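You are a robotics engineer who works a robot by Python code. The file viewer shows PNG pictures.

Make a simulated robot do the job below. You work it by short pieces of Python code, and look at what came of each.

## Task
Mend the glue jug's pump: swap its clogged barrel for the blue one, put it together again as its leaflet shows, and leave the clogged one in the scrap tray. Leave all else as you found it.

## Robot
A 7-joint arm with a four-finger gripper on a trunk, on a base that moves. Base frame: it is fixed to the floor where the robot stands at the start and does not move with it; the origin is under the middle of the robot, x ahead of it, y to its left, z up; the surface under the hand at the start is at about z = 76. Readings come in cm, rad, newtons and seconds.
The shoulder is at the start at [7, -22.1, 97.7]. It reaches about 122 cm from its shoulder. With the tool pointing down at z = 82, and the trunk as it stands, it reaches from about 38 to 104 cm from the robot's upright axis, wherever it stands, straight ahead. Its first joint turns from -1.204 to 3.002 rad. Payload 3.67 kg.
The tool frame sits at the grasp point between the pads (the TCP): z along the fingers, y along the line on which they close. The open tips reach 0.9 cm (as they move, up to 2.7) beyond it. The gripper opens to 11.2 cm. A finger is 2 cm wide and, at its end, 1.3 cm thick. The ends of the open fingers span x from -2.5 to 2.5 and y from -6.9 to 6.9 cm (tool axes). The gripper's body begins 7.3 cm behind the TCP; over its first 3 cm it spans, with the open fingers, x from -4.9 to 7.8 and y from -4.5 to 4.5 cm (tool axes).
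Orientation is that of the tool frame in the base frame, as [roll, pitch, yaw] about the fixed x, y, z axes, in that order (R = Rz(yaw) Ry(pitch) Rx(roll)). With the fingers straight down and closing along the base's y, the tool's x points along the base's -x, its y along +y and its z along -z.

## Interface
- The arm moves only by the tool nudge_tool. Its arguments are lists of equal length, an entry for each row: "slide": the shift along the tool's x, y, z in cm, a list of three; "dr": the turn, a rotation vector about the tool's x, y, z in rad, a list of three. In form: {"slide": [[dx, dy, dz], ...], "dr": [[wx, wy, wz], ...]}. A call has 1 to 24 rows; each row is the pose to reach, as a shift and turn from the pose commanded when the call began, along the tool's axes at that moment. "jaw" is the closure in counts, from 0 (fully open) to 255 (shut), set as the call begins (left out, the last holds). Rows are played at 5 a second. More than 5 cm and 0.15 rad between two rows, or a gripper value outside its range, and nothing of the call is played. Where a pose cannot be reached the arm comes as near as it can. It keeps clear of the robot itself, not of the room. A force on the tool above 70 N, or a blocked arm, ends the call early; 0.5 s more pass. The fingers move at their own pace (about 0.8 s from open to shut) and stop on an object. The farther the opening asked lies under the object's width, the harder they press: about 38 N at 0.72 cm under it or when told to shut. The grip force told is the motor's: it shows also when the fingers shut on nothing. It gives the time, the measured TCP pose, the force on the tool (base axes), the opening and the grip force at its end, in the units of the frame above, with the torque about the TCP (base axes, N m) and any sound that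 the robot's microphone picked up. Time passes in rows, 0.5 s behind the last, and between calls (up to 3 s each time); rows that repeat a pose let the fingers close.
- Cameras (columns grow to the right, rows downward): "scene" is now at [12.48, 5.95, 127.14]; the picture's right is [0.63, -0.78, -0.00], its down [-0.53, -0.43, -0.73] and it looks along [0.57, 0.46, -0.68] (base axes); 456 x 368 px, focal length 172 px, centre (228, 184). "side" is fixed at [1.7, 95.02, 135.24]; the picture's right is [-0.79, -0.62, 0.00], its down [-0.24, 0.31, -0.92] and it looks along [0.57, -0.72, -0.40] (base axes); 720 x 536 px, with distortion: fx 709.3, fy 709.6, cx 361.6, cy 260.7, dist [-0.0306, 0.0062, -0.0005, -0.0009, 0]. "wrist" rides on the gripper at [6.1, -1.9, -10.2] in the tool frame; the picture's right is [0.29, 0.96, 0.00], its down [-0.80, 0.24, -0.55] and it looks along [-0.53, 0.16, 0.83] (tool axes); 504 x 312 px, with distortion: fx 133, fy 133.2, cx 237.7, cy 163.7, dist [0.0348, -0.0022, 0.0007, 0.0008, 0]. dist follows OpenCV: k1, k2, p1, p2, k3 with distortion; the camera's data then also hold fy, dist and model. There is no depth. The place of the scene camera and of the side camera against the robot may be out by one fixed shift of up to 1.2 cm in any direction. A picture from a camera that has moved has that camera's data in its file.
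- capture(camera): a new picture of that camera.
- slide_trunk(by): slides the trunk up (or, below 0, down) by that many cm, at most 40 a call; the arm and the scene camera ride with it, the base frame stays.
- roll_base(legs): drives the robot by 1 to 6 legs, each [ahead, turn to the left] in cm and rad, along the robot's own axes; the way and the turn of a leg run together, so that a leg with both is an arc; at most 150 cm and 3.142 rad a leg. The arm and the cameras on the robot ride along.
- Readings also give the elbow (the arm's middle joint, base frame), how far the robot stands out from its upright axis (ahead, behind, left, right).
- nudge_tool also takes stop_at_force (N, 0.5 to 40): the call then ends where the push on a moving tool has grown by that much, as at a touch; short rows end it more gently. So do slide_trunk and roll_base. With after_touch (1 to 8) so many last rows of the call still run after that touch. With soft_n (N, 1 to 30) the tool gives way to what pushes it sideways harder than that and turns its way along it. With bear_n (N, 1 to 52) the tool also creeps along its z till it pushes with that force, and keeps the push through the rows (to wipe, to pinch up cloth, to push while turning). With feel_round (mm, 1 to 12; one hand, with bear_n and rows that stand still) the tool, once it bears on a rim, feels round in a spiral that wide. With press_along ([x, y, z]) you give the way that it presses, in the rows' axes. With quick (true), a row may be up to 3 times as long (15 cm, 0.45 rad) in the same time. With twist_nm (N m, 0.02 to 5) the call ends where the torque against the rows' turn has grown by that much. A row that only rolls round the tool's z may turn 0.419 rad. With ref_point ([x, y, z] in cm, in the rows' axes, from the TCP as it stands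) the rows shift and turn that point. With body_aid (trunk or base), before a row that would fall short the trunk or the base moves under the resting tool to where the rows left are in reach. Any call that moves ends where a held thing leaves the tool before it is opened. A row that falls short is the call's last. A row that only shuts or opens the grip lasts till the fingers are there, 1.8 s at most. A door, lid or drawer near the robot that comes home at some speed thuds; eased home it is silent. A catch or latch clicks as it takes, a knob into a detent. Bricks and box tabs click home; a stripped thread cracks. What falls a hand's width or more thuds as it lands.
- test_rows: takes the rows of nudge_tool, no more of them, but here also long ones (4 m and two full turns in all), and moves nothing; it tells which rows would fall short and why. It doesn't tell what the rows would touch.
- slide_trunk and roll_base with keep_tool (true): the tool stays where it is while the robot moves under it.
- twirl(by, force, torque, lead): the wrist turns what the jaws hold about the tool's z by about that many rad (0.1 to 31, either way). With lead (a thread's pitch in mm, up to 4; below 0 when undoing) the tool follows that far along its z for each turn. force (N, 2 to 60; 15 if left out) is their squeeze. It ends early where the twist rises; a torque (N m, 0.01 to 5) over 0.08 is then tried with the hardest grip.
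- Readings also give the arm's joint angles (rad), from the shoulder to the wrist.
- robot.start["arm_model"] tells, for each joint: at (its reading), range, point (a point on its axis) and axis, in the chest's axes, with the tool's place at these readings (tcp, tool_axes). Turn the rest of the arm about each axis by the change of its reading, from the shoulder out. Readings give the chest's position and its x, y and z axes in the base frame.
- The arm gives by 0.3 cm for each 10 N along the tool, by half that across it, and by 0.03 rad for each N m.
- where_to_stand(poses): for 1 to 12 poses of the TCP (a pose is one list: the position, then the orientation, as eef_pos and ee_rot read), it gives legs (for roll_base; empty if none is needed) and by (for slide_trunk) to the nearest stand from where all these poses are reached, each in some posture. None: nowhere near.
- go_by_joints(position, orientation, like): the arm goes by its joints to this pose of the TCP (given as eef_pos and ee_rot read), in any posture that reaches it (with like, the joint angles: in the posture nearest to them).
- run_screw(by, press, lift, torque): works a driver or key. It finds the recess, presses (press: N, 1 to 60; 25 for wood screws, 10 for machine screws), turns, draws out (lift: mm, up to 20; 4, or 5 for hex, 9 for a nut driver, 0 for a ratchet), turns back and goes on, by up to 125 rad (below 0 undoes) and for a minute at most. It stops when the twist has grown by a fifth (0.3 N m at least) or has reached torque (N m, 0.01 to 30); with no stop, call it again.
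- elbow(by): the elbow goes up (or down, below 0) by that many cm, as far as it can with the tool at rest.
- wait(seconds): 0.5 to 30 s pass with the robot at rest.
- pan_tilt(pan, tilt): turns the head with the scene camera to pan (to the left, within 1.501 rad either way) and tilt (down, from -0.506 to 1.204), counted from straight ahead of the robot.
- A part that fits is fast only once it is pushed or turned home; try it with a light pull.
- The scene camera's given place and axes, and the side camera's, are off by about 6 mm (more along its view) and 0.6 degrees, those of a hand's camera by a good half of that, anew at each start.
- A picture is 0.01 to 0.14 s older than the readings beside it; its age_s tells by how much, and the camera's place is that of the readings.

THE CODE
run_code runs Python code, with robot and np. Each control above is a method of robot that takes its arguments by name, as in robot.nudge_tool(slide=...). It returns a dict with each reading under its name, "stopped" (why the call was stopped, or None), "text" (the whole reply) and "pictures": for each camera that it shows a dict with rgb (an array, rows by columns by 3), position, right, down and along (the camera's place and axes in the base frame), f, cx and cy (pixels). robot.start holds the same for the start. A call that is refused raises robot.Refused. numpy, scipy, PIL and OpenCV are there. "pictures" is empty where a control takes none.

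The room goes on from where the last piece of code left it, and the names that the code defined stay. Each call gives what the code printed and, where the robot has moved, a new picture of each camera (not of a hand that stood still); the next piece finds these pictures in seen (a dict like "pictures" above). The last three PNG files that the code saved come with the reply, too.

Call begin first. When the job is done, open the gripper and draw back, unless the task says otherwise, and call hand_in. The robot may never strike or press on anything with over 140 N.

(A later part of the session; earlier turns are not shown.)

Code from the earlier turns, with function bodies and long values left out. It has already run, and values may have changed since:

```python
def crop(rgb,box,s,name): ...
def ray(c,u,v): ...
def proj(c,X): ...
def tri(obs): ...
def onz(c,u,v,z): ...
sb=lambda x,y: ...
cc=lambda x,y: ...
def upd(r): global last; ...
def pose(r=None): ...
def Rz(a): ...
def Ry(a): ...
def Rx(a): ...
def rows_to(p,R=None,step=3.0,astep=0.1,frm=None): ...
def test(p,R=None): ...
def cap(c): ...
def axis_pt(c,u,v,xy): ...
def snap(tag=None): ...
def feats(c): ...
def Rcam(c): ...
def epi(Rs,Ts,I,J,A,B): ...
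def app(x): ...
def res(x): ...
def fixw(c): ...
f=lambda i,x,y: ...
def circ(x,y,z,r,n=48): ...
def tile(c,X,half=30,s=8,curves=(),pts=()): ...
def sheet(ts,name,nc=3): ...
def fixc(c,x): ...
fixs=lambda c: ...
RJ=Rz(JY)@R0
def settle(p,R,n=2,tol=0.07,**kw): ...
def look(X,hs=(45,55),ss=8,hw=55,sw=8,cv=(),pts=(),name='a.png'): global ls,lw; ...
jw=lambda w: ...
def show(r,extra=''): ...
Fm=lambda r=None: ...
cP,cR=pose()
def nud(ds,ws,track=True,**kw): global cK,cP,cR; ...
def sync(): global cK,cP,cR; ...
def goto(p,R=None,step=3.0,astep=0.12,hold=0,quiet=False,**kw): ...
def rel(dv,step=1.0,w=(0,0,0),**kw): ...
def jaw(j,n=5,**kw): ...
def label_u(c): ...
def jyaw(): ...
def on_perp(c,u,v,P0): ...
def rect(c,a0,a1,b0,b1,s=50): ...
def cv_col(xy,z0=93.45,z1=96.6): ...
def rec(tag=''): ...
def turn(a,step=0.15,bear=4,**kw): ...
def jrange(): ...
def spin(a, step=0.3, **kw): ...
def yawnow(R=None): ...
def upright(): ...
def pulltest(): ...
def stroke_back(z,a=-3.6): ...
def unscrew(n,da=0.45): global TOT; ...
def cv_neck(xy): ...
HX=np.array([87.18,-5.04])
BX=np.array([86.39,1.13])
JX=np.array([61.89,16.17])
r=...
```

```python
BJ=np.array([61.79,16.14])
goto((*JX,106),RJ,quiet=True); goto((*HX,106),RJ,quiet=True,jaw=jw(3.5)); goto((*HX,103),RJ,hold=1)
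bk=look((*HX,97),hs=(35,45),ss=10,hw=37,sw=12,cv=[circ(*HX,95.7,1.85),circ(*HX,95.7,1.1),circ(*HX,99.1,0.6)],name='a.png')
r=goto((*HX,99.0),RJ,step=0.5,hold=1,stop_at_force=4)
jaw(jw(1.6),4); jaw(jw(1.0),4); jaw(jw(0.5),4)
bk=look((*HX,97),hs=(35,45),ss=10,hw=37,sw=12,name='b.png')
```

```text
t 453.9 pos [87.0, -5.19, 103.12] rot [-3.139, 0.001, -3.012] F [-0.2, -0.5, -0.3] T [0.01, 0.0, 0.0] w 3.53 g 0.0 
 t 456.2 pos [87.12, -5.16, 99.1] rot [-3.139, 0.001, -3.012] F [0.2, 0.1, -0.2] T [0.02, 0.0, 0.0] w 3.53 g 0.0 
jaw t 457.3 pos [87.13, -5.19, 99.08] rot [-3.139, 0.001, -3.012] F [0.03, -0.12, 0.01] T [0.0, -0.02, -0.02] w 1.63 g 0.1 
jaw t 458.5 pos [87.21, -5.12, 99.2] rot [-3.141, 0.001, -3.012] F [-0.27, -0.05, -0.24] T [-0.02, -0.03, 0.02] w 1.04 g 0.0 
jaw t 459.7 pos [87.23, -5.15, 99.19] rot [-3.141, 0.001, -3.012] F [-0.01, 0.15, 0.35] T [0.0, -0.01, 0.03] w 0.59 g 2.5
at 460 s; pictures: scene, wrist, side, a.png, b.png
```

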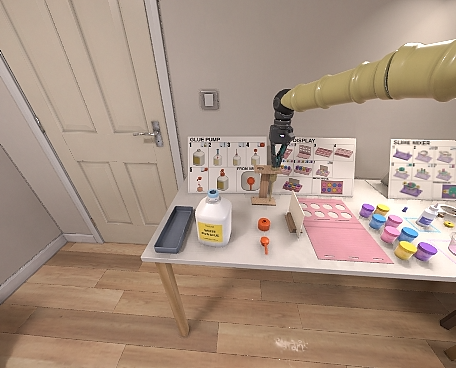

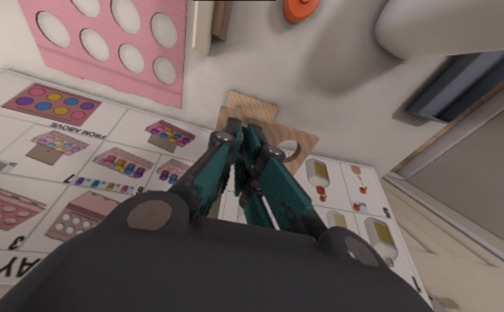

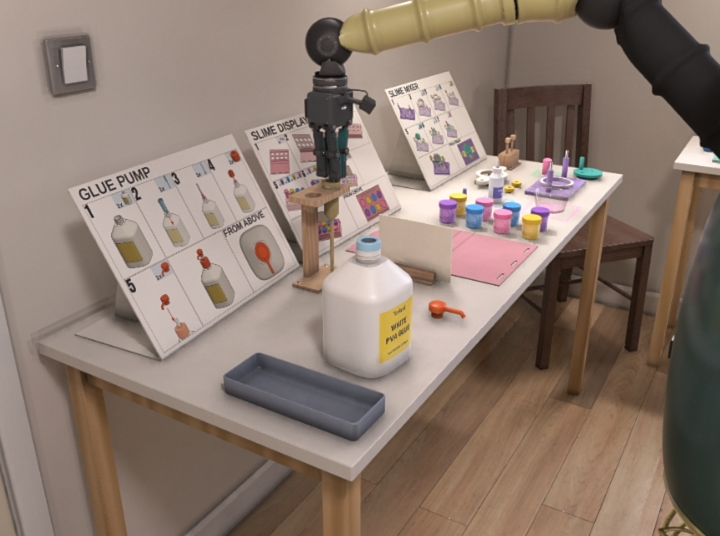

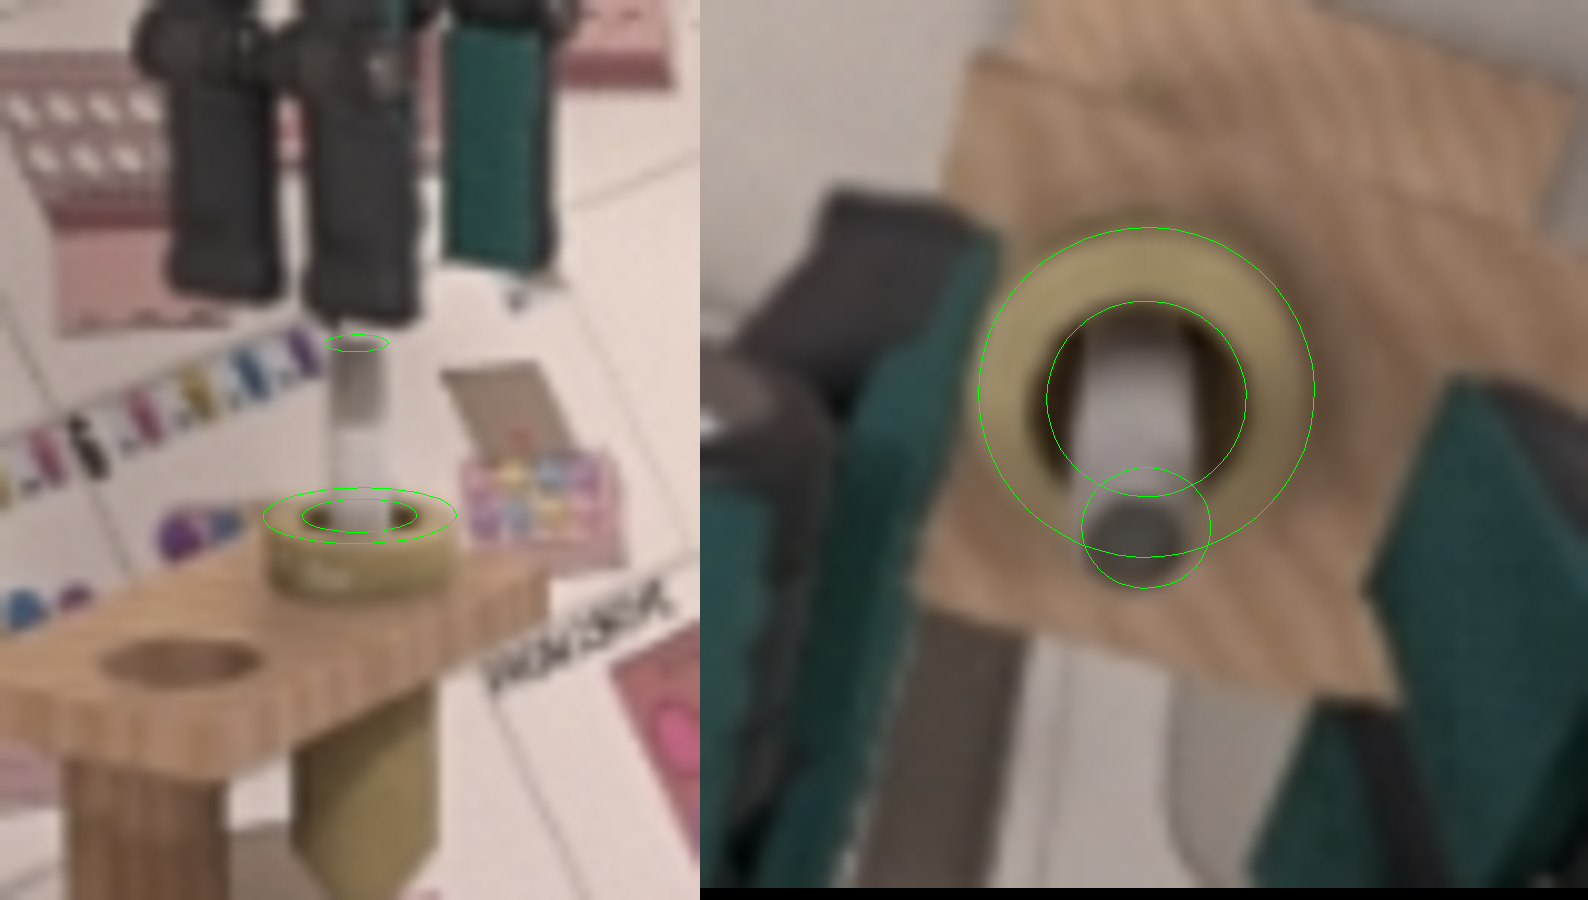

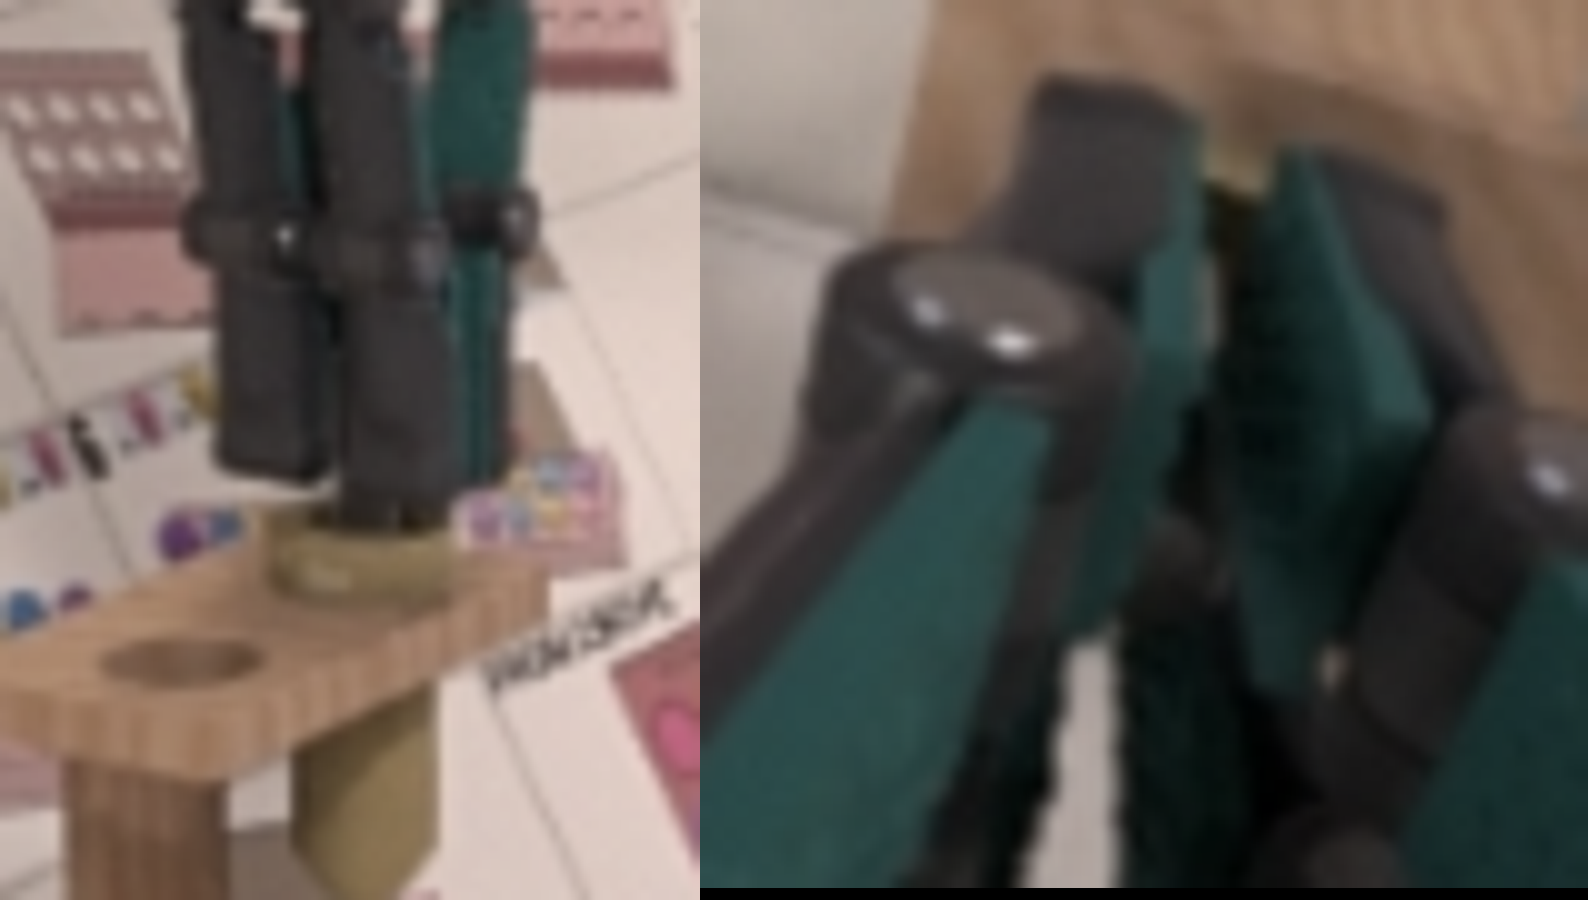

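```python
jaw(jw(0.15),4); GPL=pose()
r=rel((0,0,3),step=0.25,stop_at_force=4)
bk=look((*HX,98),hs=(35,45),ss=10,hw=37,sw=12,name='a.png')
```

```text
jaw t 460.9 pos [87.25, -5.17, 99.16] rot [-3.141, 0.001, -3.012] F [0.11, 0.13, 0.28] T [-0.01, 0.01, -0.01] w 0.44 g 36.1 
 t 463.9 pos [87.19, -5.2, 101.92] rot [-3.141, 0.001, -3.012] F [-0.7, 0.5, 0.5] T [0.01, -0.01, 0.01] w 0.44 g 35.7
at 464 s; pictures: scene, wrist, side, a.png
```

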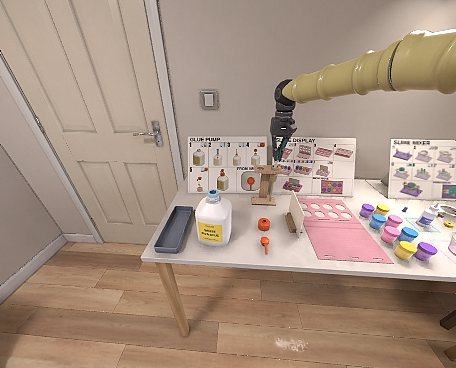

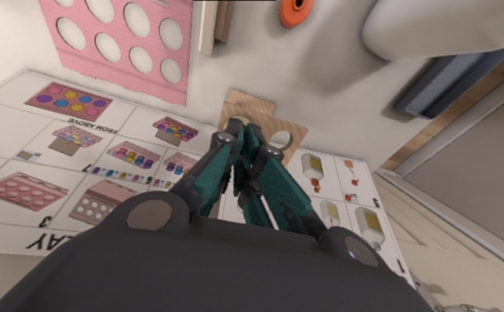

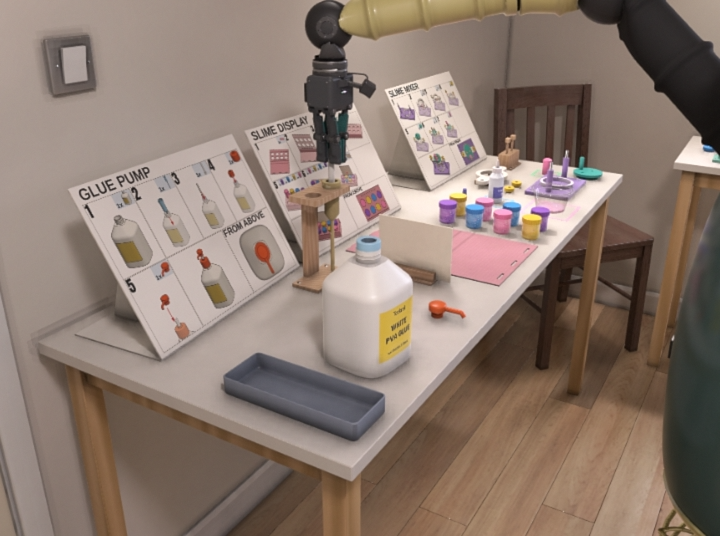

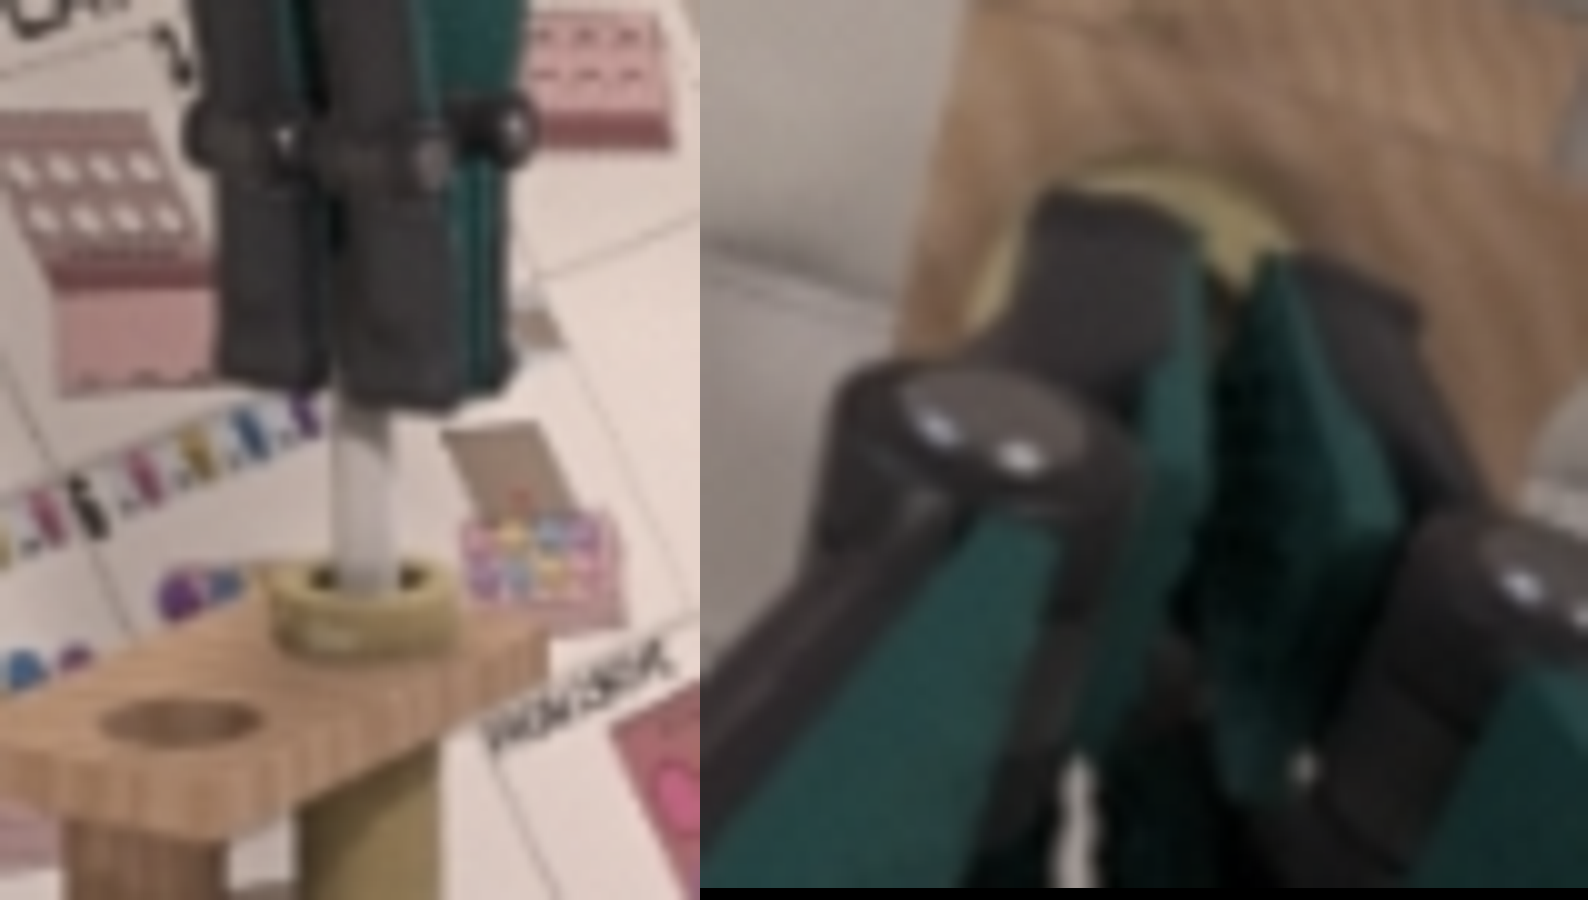

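```python
r=goto((87.2,-5.12,106.5),RJ,step=0.3,stop_at_force=4)
bk=look((*HX,99),hs=(35,45),ss=10,hw=37,sw=12,name='a.png')
if not r['stopped']:
    goto((87.2,-5.12,110),RJ,step=1.0,quiet=True)
    goto((*BJ,110),RJ,step=2.0,hold=1); goto((*BJ,107),RJ,step=1.0,hold=2)
    bk=look((*BJ,99),hs=(35,45),ss=10,hw=37,sw=12,name='b.png',cv=cv_neck(BJ)[:2])
```

```text
t 467.4 pos [87.21, -4.98, 106.43] rot [3.141, 0.001, -3.0] F [0.4, 0.2, 0.8] T [0.01, -0.03, -0.01] w 0.44 g 35.6 
 t 472.6 pos [61.79, 16.07, 109.72] rot [3.141, 0.001, -3.0] F [-0.3, 0.5, -1.2] T [0.02, 0.05, -0.03] w 0.44 g 36.5 
 t 473.7 pos [61.76, 16.14, 107.03] rot [-3.14, 0.0, -3.011] F [-0.17, -0.03, -0.16] T [0.0, 0.01, -0.01] w 0.44 g 36.4
at 474 s; pictures: scene, wrist, side, a.png, b.png
```

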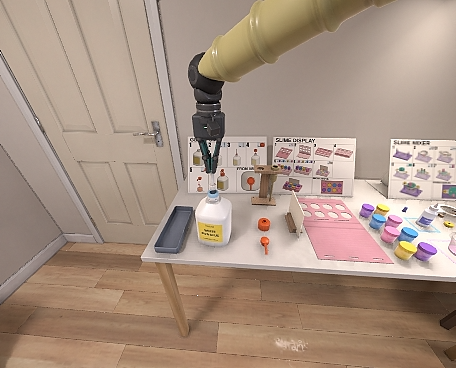

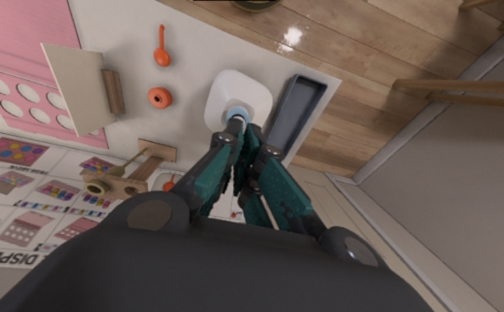

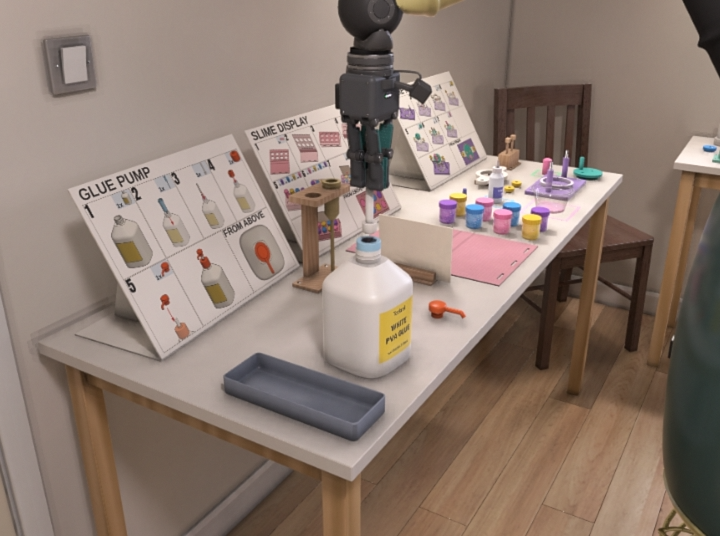

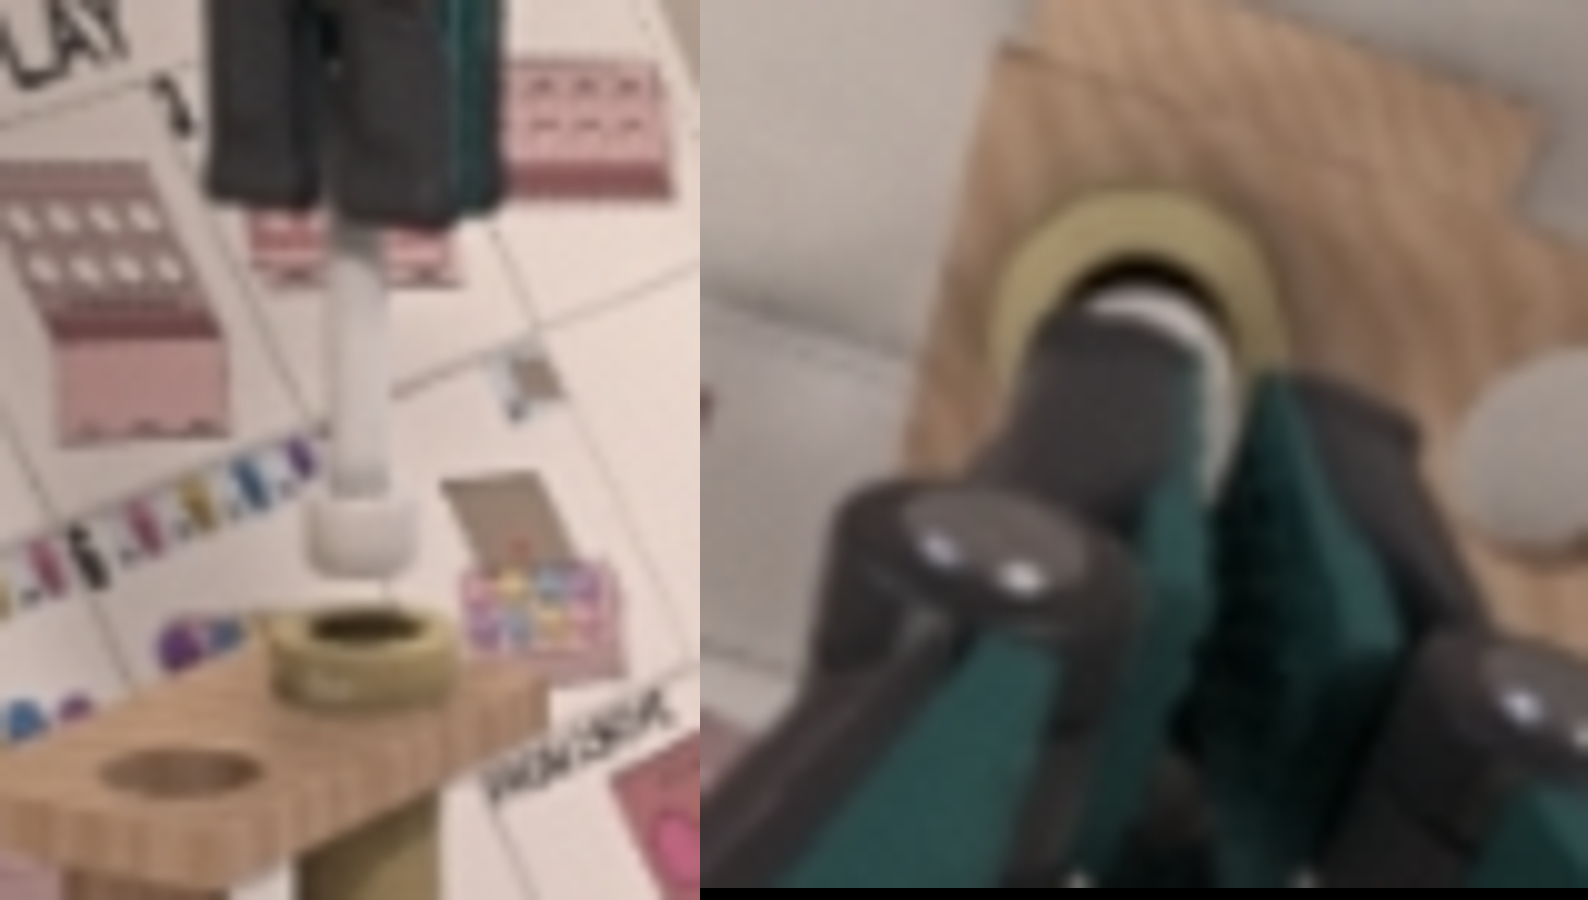

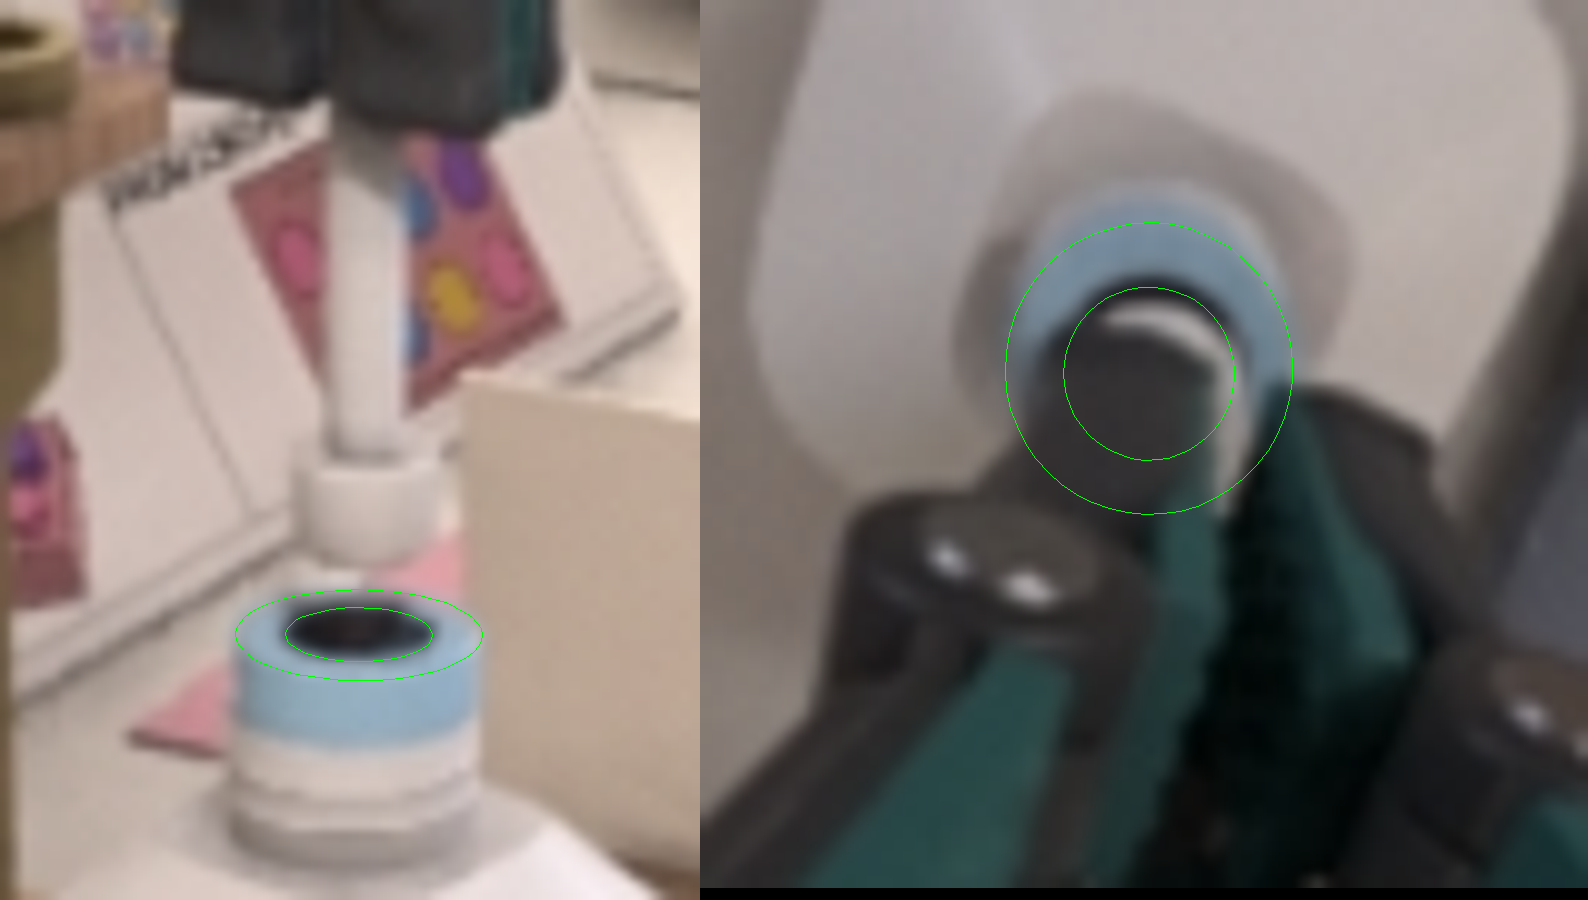

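```python
T=np.array([61.86,16.2])
r=goto((*T,106.3),RJ,step=0.3,hold=1,stop_at_force=4)
r=goto((*T,104.2),RJ,step=0.1,stop_at_force=4)
bk=look((*BJ,99),hs=(35,45),ss=10,hw=37,sw=12,name='a.png')
if not r['stopped']:
    r=goto((*T,100.3),RJ,step=0.25,stop_at_force=4)
    if not r['stopped']: r=goto((*T,99.0),RJ,step=0.1,stop_at_force=4)
bk=look((*BJ,99),hs=(35,45),ss=10,hw=37,sw=12,name='b.png')
```

```text
t 474.6 pos [61.94, 16.23, 106.38] rot [-3.14, -0.002, -3.011] F [0.2, 0.1, 0.8] T [0.02, 0.01, 0.01] w 0.44 g 35.3 
 t 479.4 pos [61.79, 16.18, 104.19] rot [-3.14, -0.002, -3.011] F [0.4, 0.4, -0.2] T [-0.03, -0.01, 0.0] w 0.44 g 35.8 
 t 483.0 pos [61.72, 16.25, 100.27] rot [-3.14, 0.0, -3.011] F [0.4, -0.4, -0.4] T [0.0, 0.02, 0.01] w 0.44 g 35.9 
 t 485.8 pos [61.95, 16.23, 99.52] rot [-3.141, -0.002, -3.004] F [0.0, -0.6, 0.7] T [0.02, -0.01, -0.03] w 0.38 g 35.7 STOP stopped in row 11: the force on the tool changed by as much as was asked; the commanded pose now lies on the row's line, as far along as the tool got
    > stopped in row 11: the force on the tool changed by as much as was asked; the commanded pose now lies on the row's line, as far along as the tool got
at 486 s; pictures: scene, wrist, side, a.png, b.png
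```

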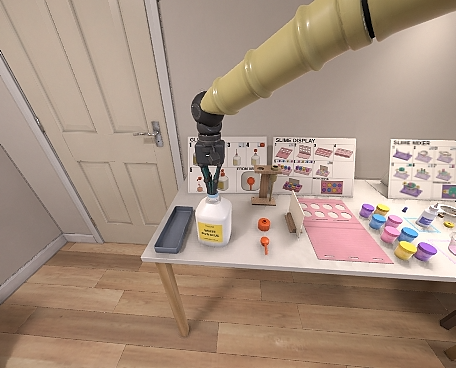

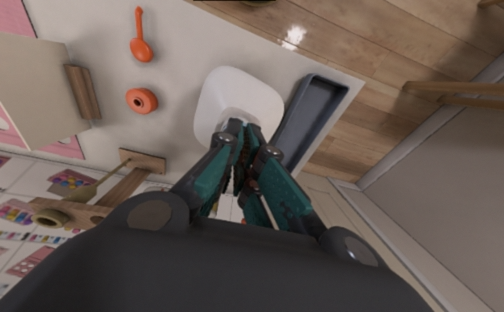

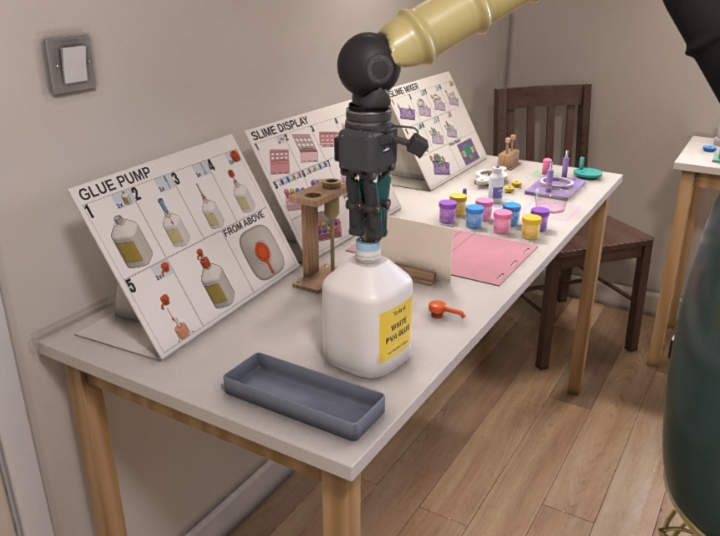

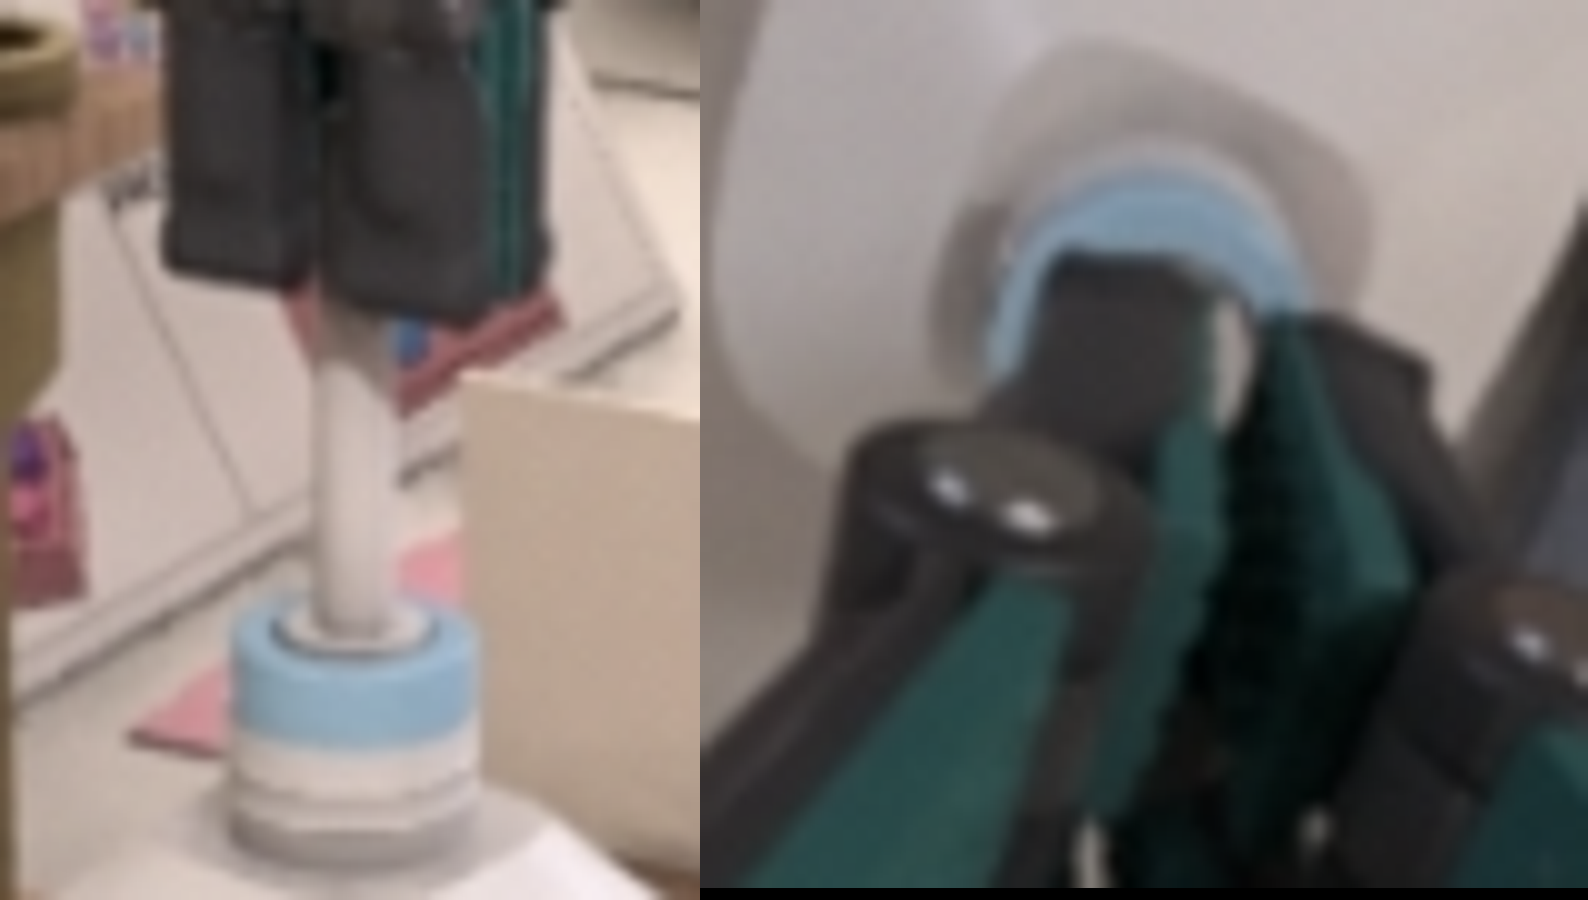

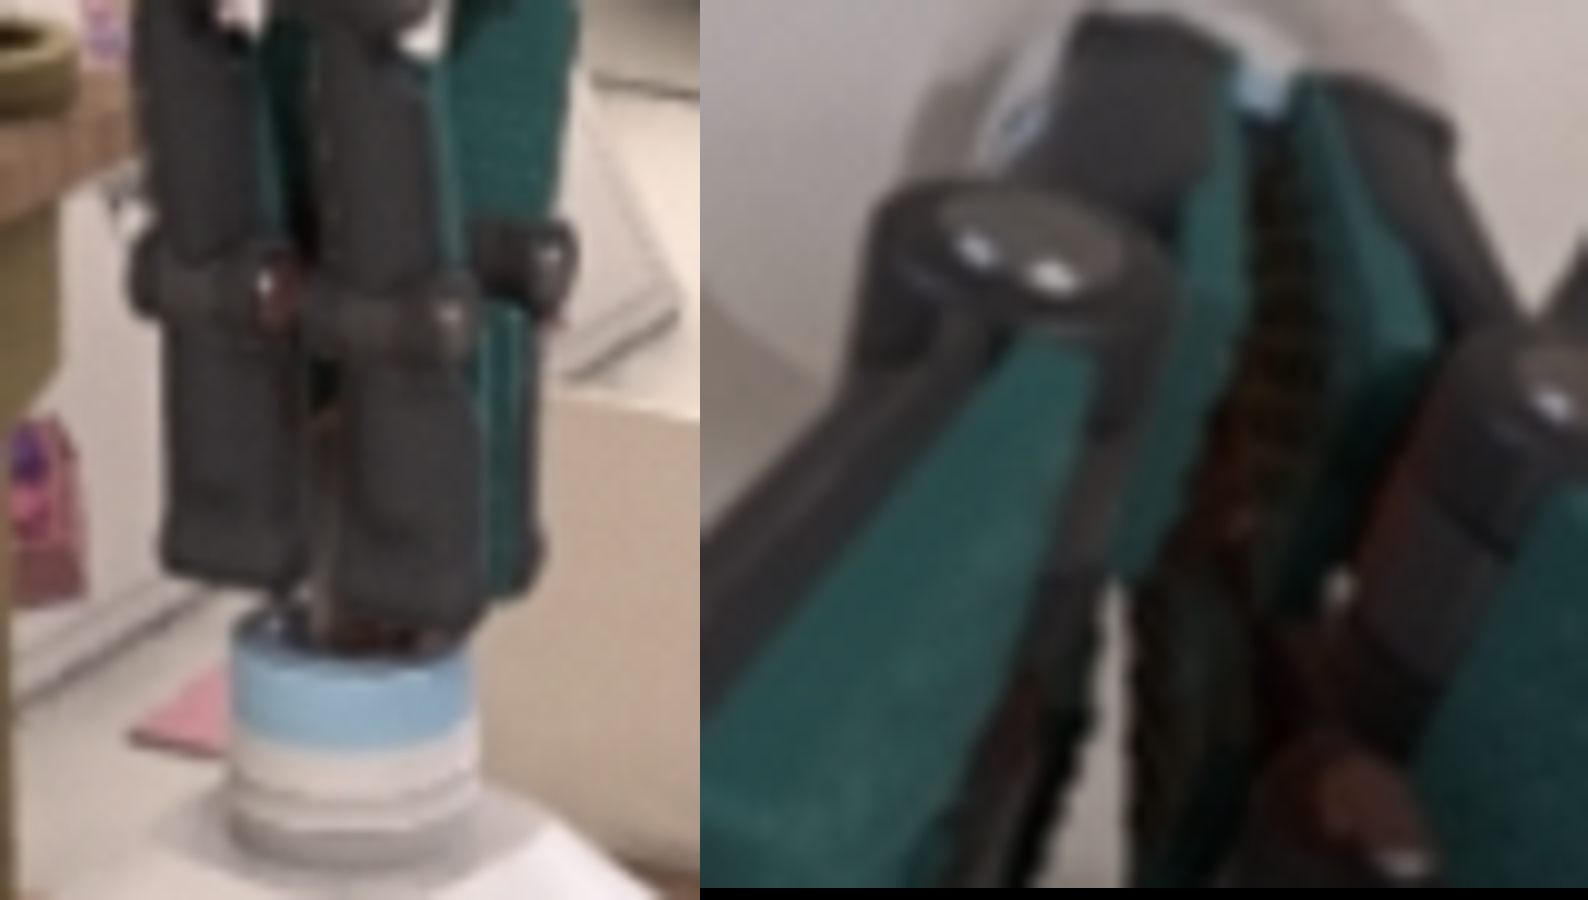

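```python
jaw(jw(1.2),3); jaw(jw(3.5),3); sync()
goto((*JX,104),RJ,step=1.0,hold=2,jaw=jw(4.0))
bk=look((*JX,97),hs=(35,45),ss=10,hw=37,sw=12,name='a.png',cv=cv_neck(JX))
CP=np.array([69.41,-2.5])
goto((*JX,107),RJ,quiet=True,jaw=jw(6.2)); goto((*CP,107),RJ,quiet=True); goto((*CP,84),RJ,step=2.5,hold=2)
bk=look((*CP,78),hs=(35,45),ss=10,hw=37,sw=12,name='b.png',cv=[circ(*CP,79.15,2.39),circ(*CP,76,2.39),circ(*CP,79.45,0.7)])
```

```text
jaw t 486.8 pos [61.97, 16.21, 99.5] rot [-3.141, -0.004, -3.004] F [0.18, 0.0, 0.35] T [0.0, 0.01, -0.02] w 1.23 g 0.2 
jaw t 487.8 pos [61.78, 16.19, 99.57] rot [-3.141, -0.004, -3.004] F [0.07, -0.31, 0.04] T [-0.02, 0.0, -0.01] w 3.49 g 0.1 
 t 489.2 pos [61.99, 16.22, 103.95] rot [3.14, 0.004, -3.008] F [-0.01, -0.62, 0.21] T [0.0, 0.04, 0.0] w 4.01 g 0.0 
 t 494.5 pos [69.21, -2.52, 83.93] rot [-3.141, 0.002, -3.008] F [0.13, 0.06, -0.53] T [-0.05, 0.0, -0.01] w 6.23 g 0.1
at 495 s; pictures: scene, wrist, side, a.png, b.png
```

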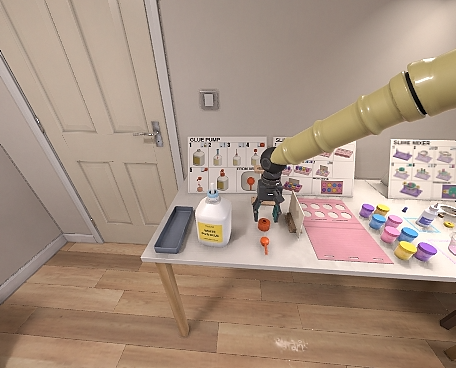

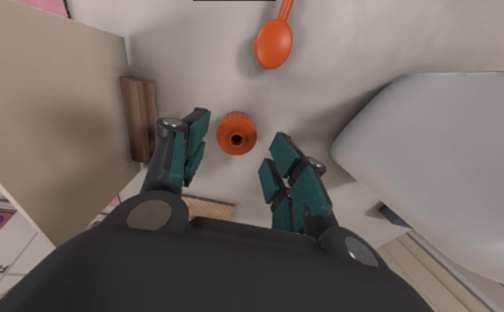

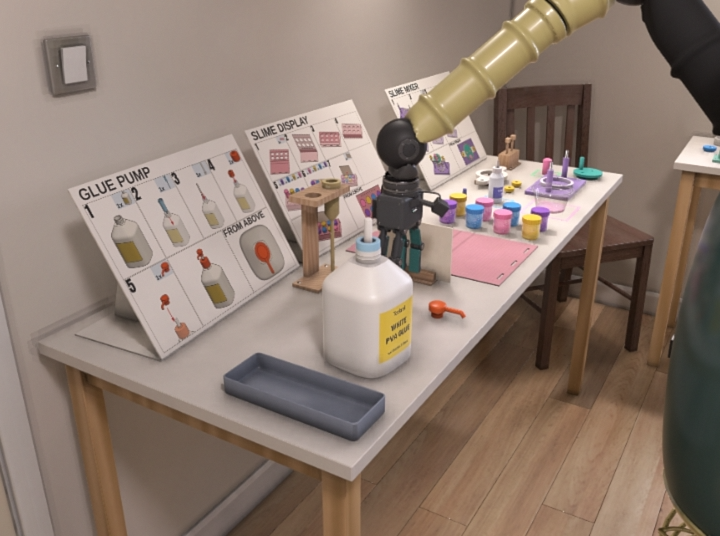

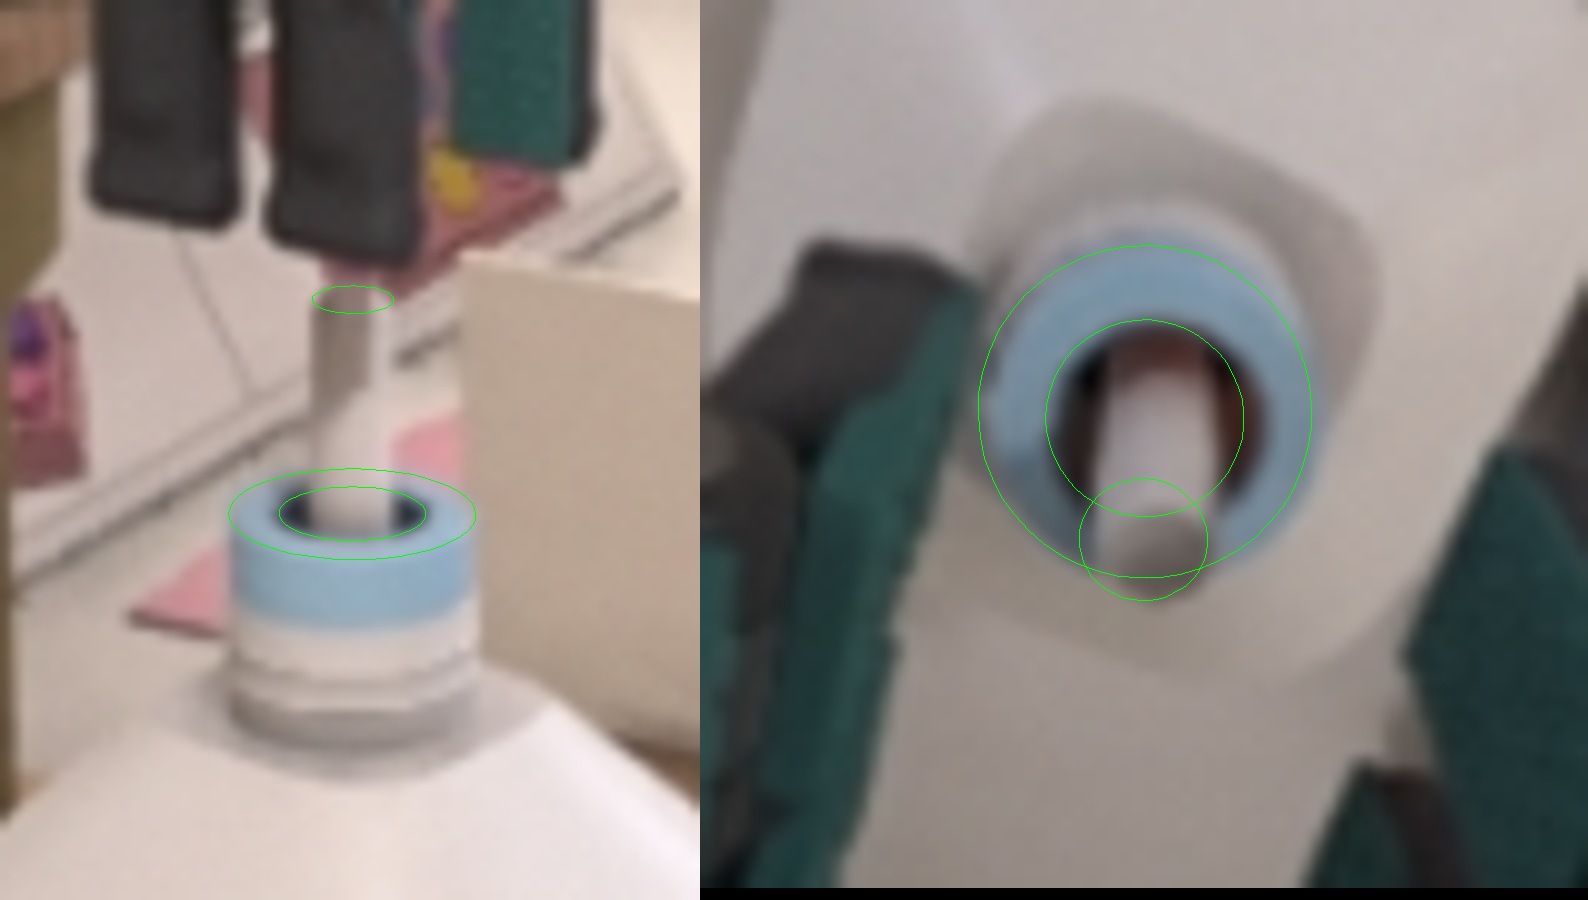

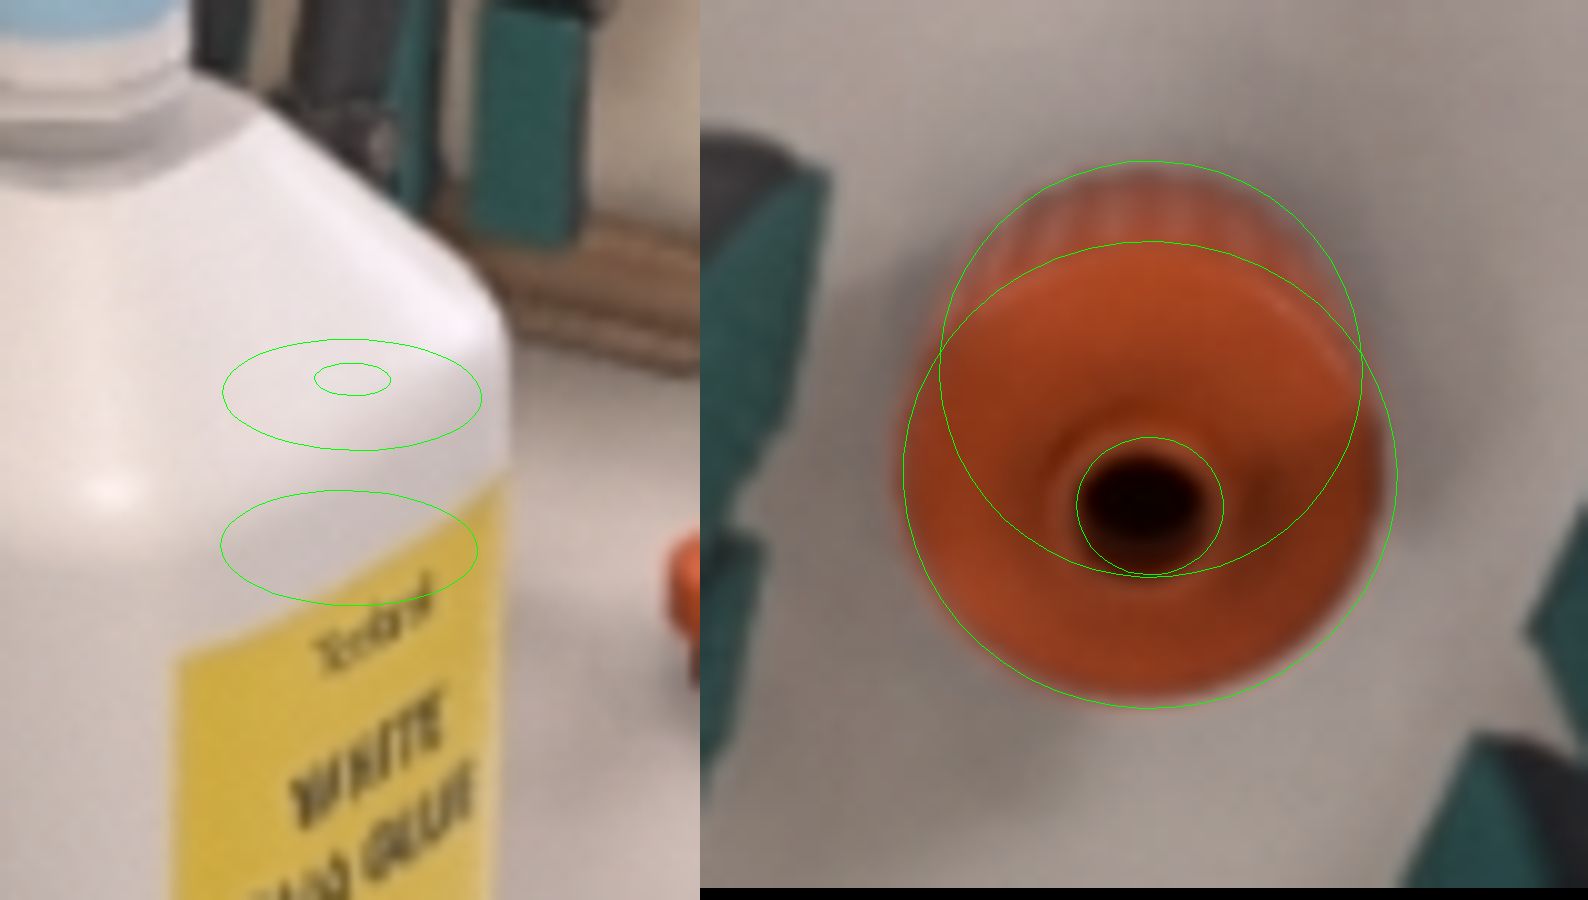

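```python
CP=np.array([69.43,-2.56]); JX=np.array([61.85,16.21])
r=goto((*CP,79.2),RJ,step=0.6,hold=1,stop_at_force=4)
jaw(jw(5.0),3); jaw(jw(4.0),4); GC=pose()
goto((*CP,84),RJ,step=1.0,quiet=True); goto((*CP,107),RJ,quiet=True); goto((*JX,107),RJ,step=2.0,quiet=True)
goto((*JX,103.6),RJ,step=1.0,hold=2)
p,R=pose()
bk=look((*JX,99),hs=(35,45),ss=10,hw=37,sw=12,name='a.png',cv=[circ(*JX,96.1,1.85),circ(*JX,p[2]-3.2,2.39),circ(*JX,p[2]-0.05,2.39)])
```

```text
t 497.1 pos [69.44, -2.67, 79.16] rot [-3.141, 0.002, -3.008] F [1.1, -0.2, -0.7] T [-0.02, 0.0, -0.03] w 6.23 g 0.1 
jaw t 498.1 pos [69.46, -2.69, 79.14] rot [-3.141, 0.002, -3.008] F [0.07, -0.04, 0.16] T [0.02, 0.01, -0.01] w 5.01 g 0.0 
jaw t 499.3 pos [69.48, -2.63, 79.19] rot [-3.141, 0.002, -3.008] F [0.1, -0.16, 0.15] T [0.01, 0.0, 0.02] w 4.65 g 29.3 
 t 506.5 pos [61.92, 16.17, 103.67] rot [3.141, 0.001, -3.009] F [0.33, 0.44, -1.01] T [0.01, 0.01, 0.06] w 4.65 g 28.9
at 507 s; pictures: scene, wrist, side, a.png
```

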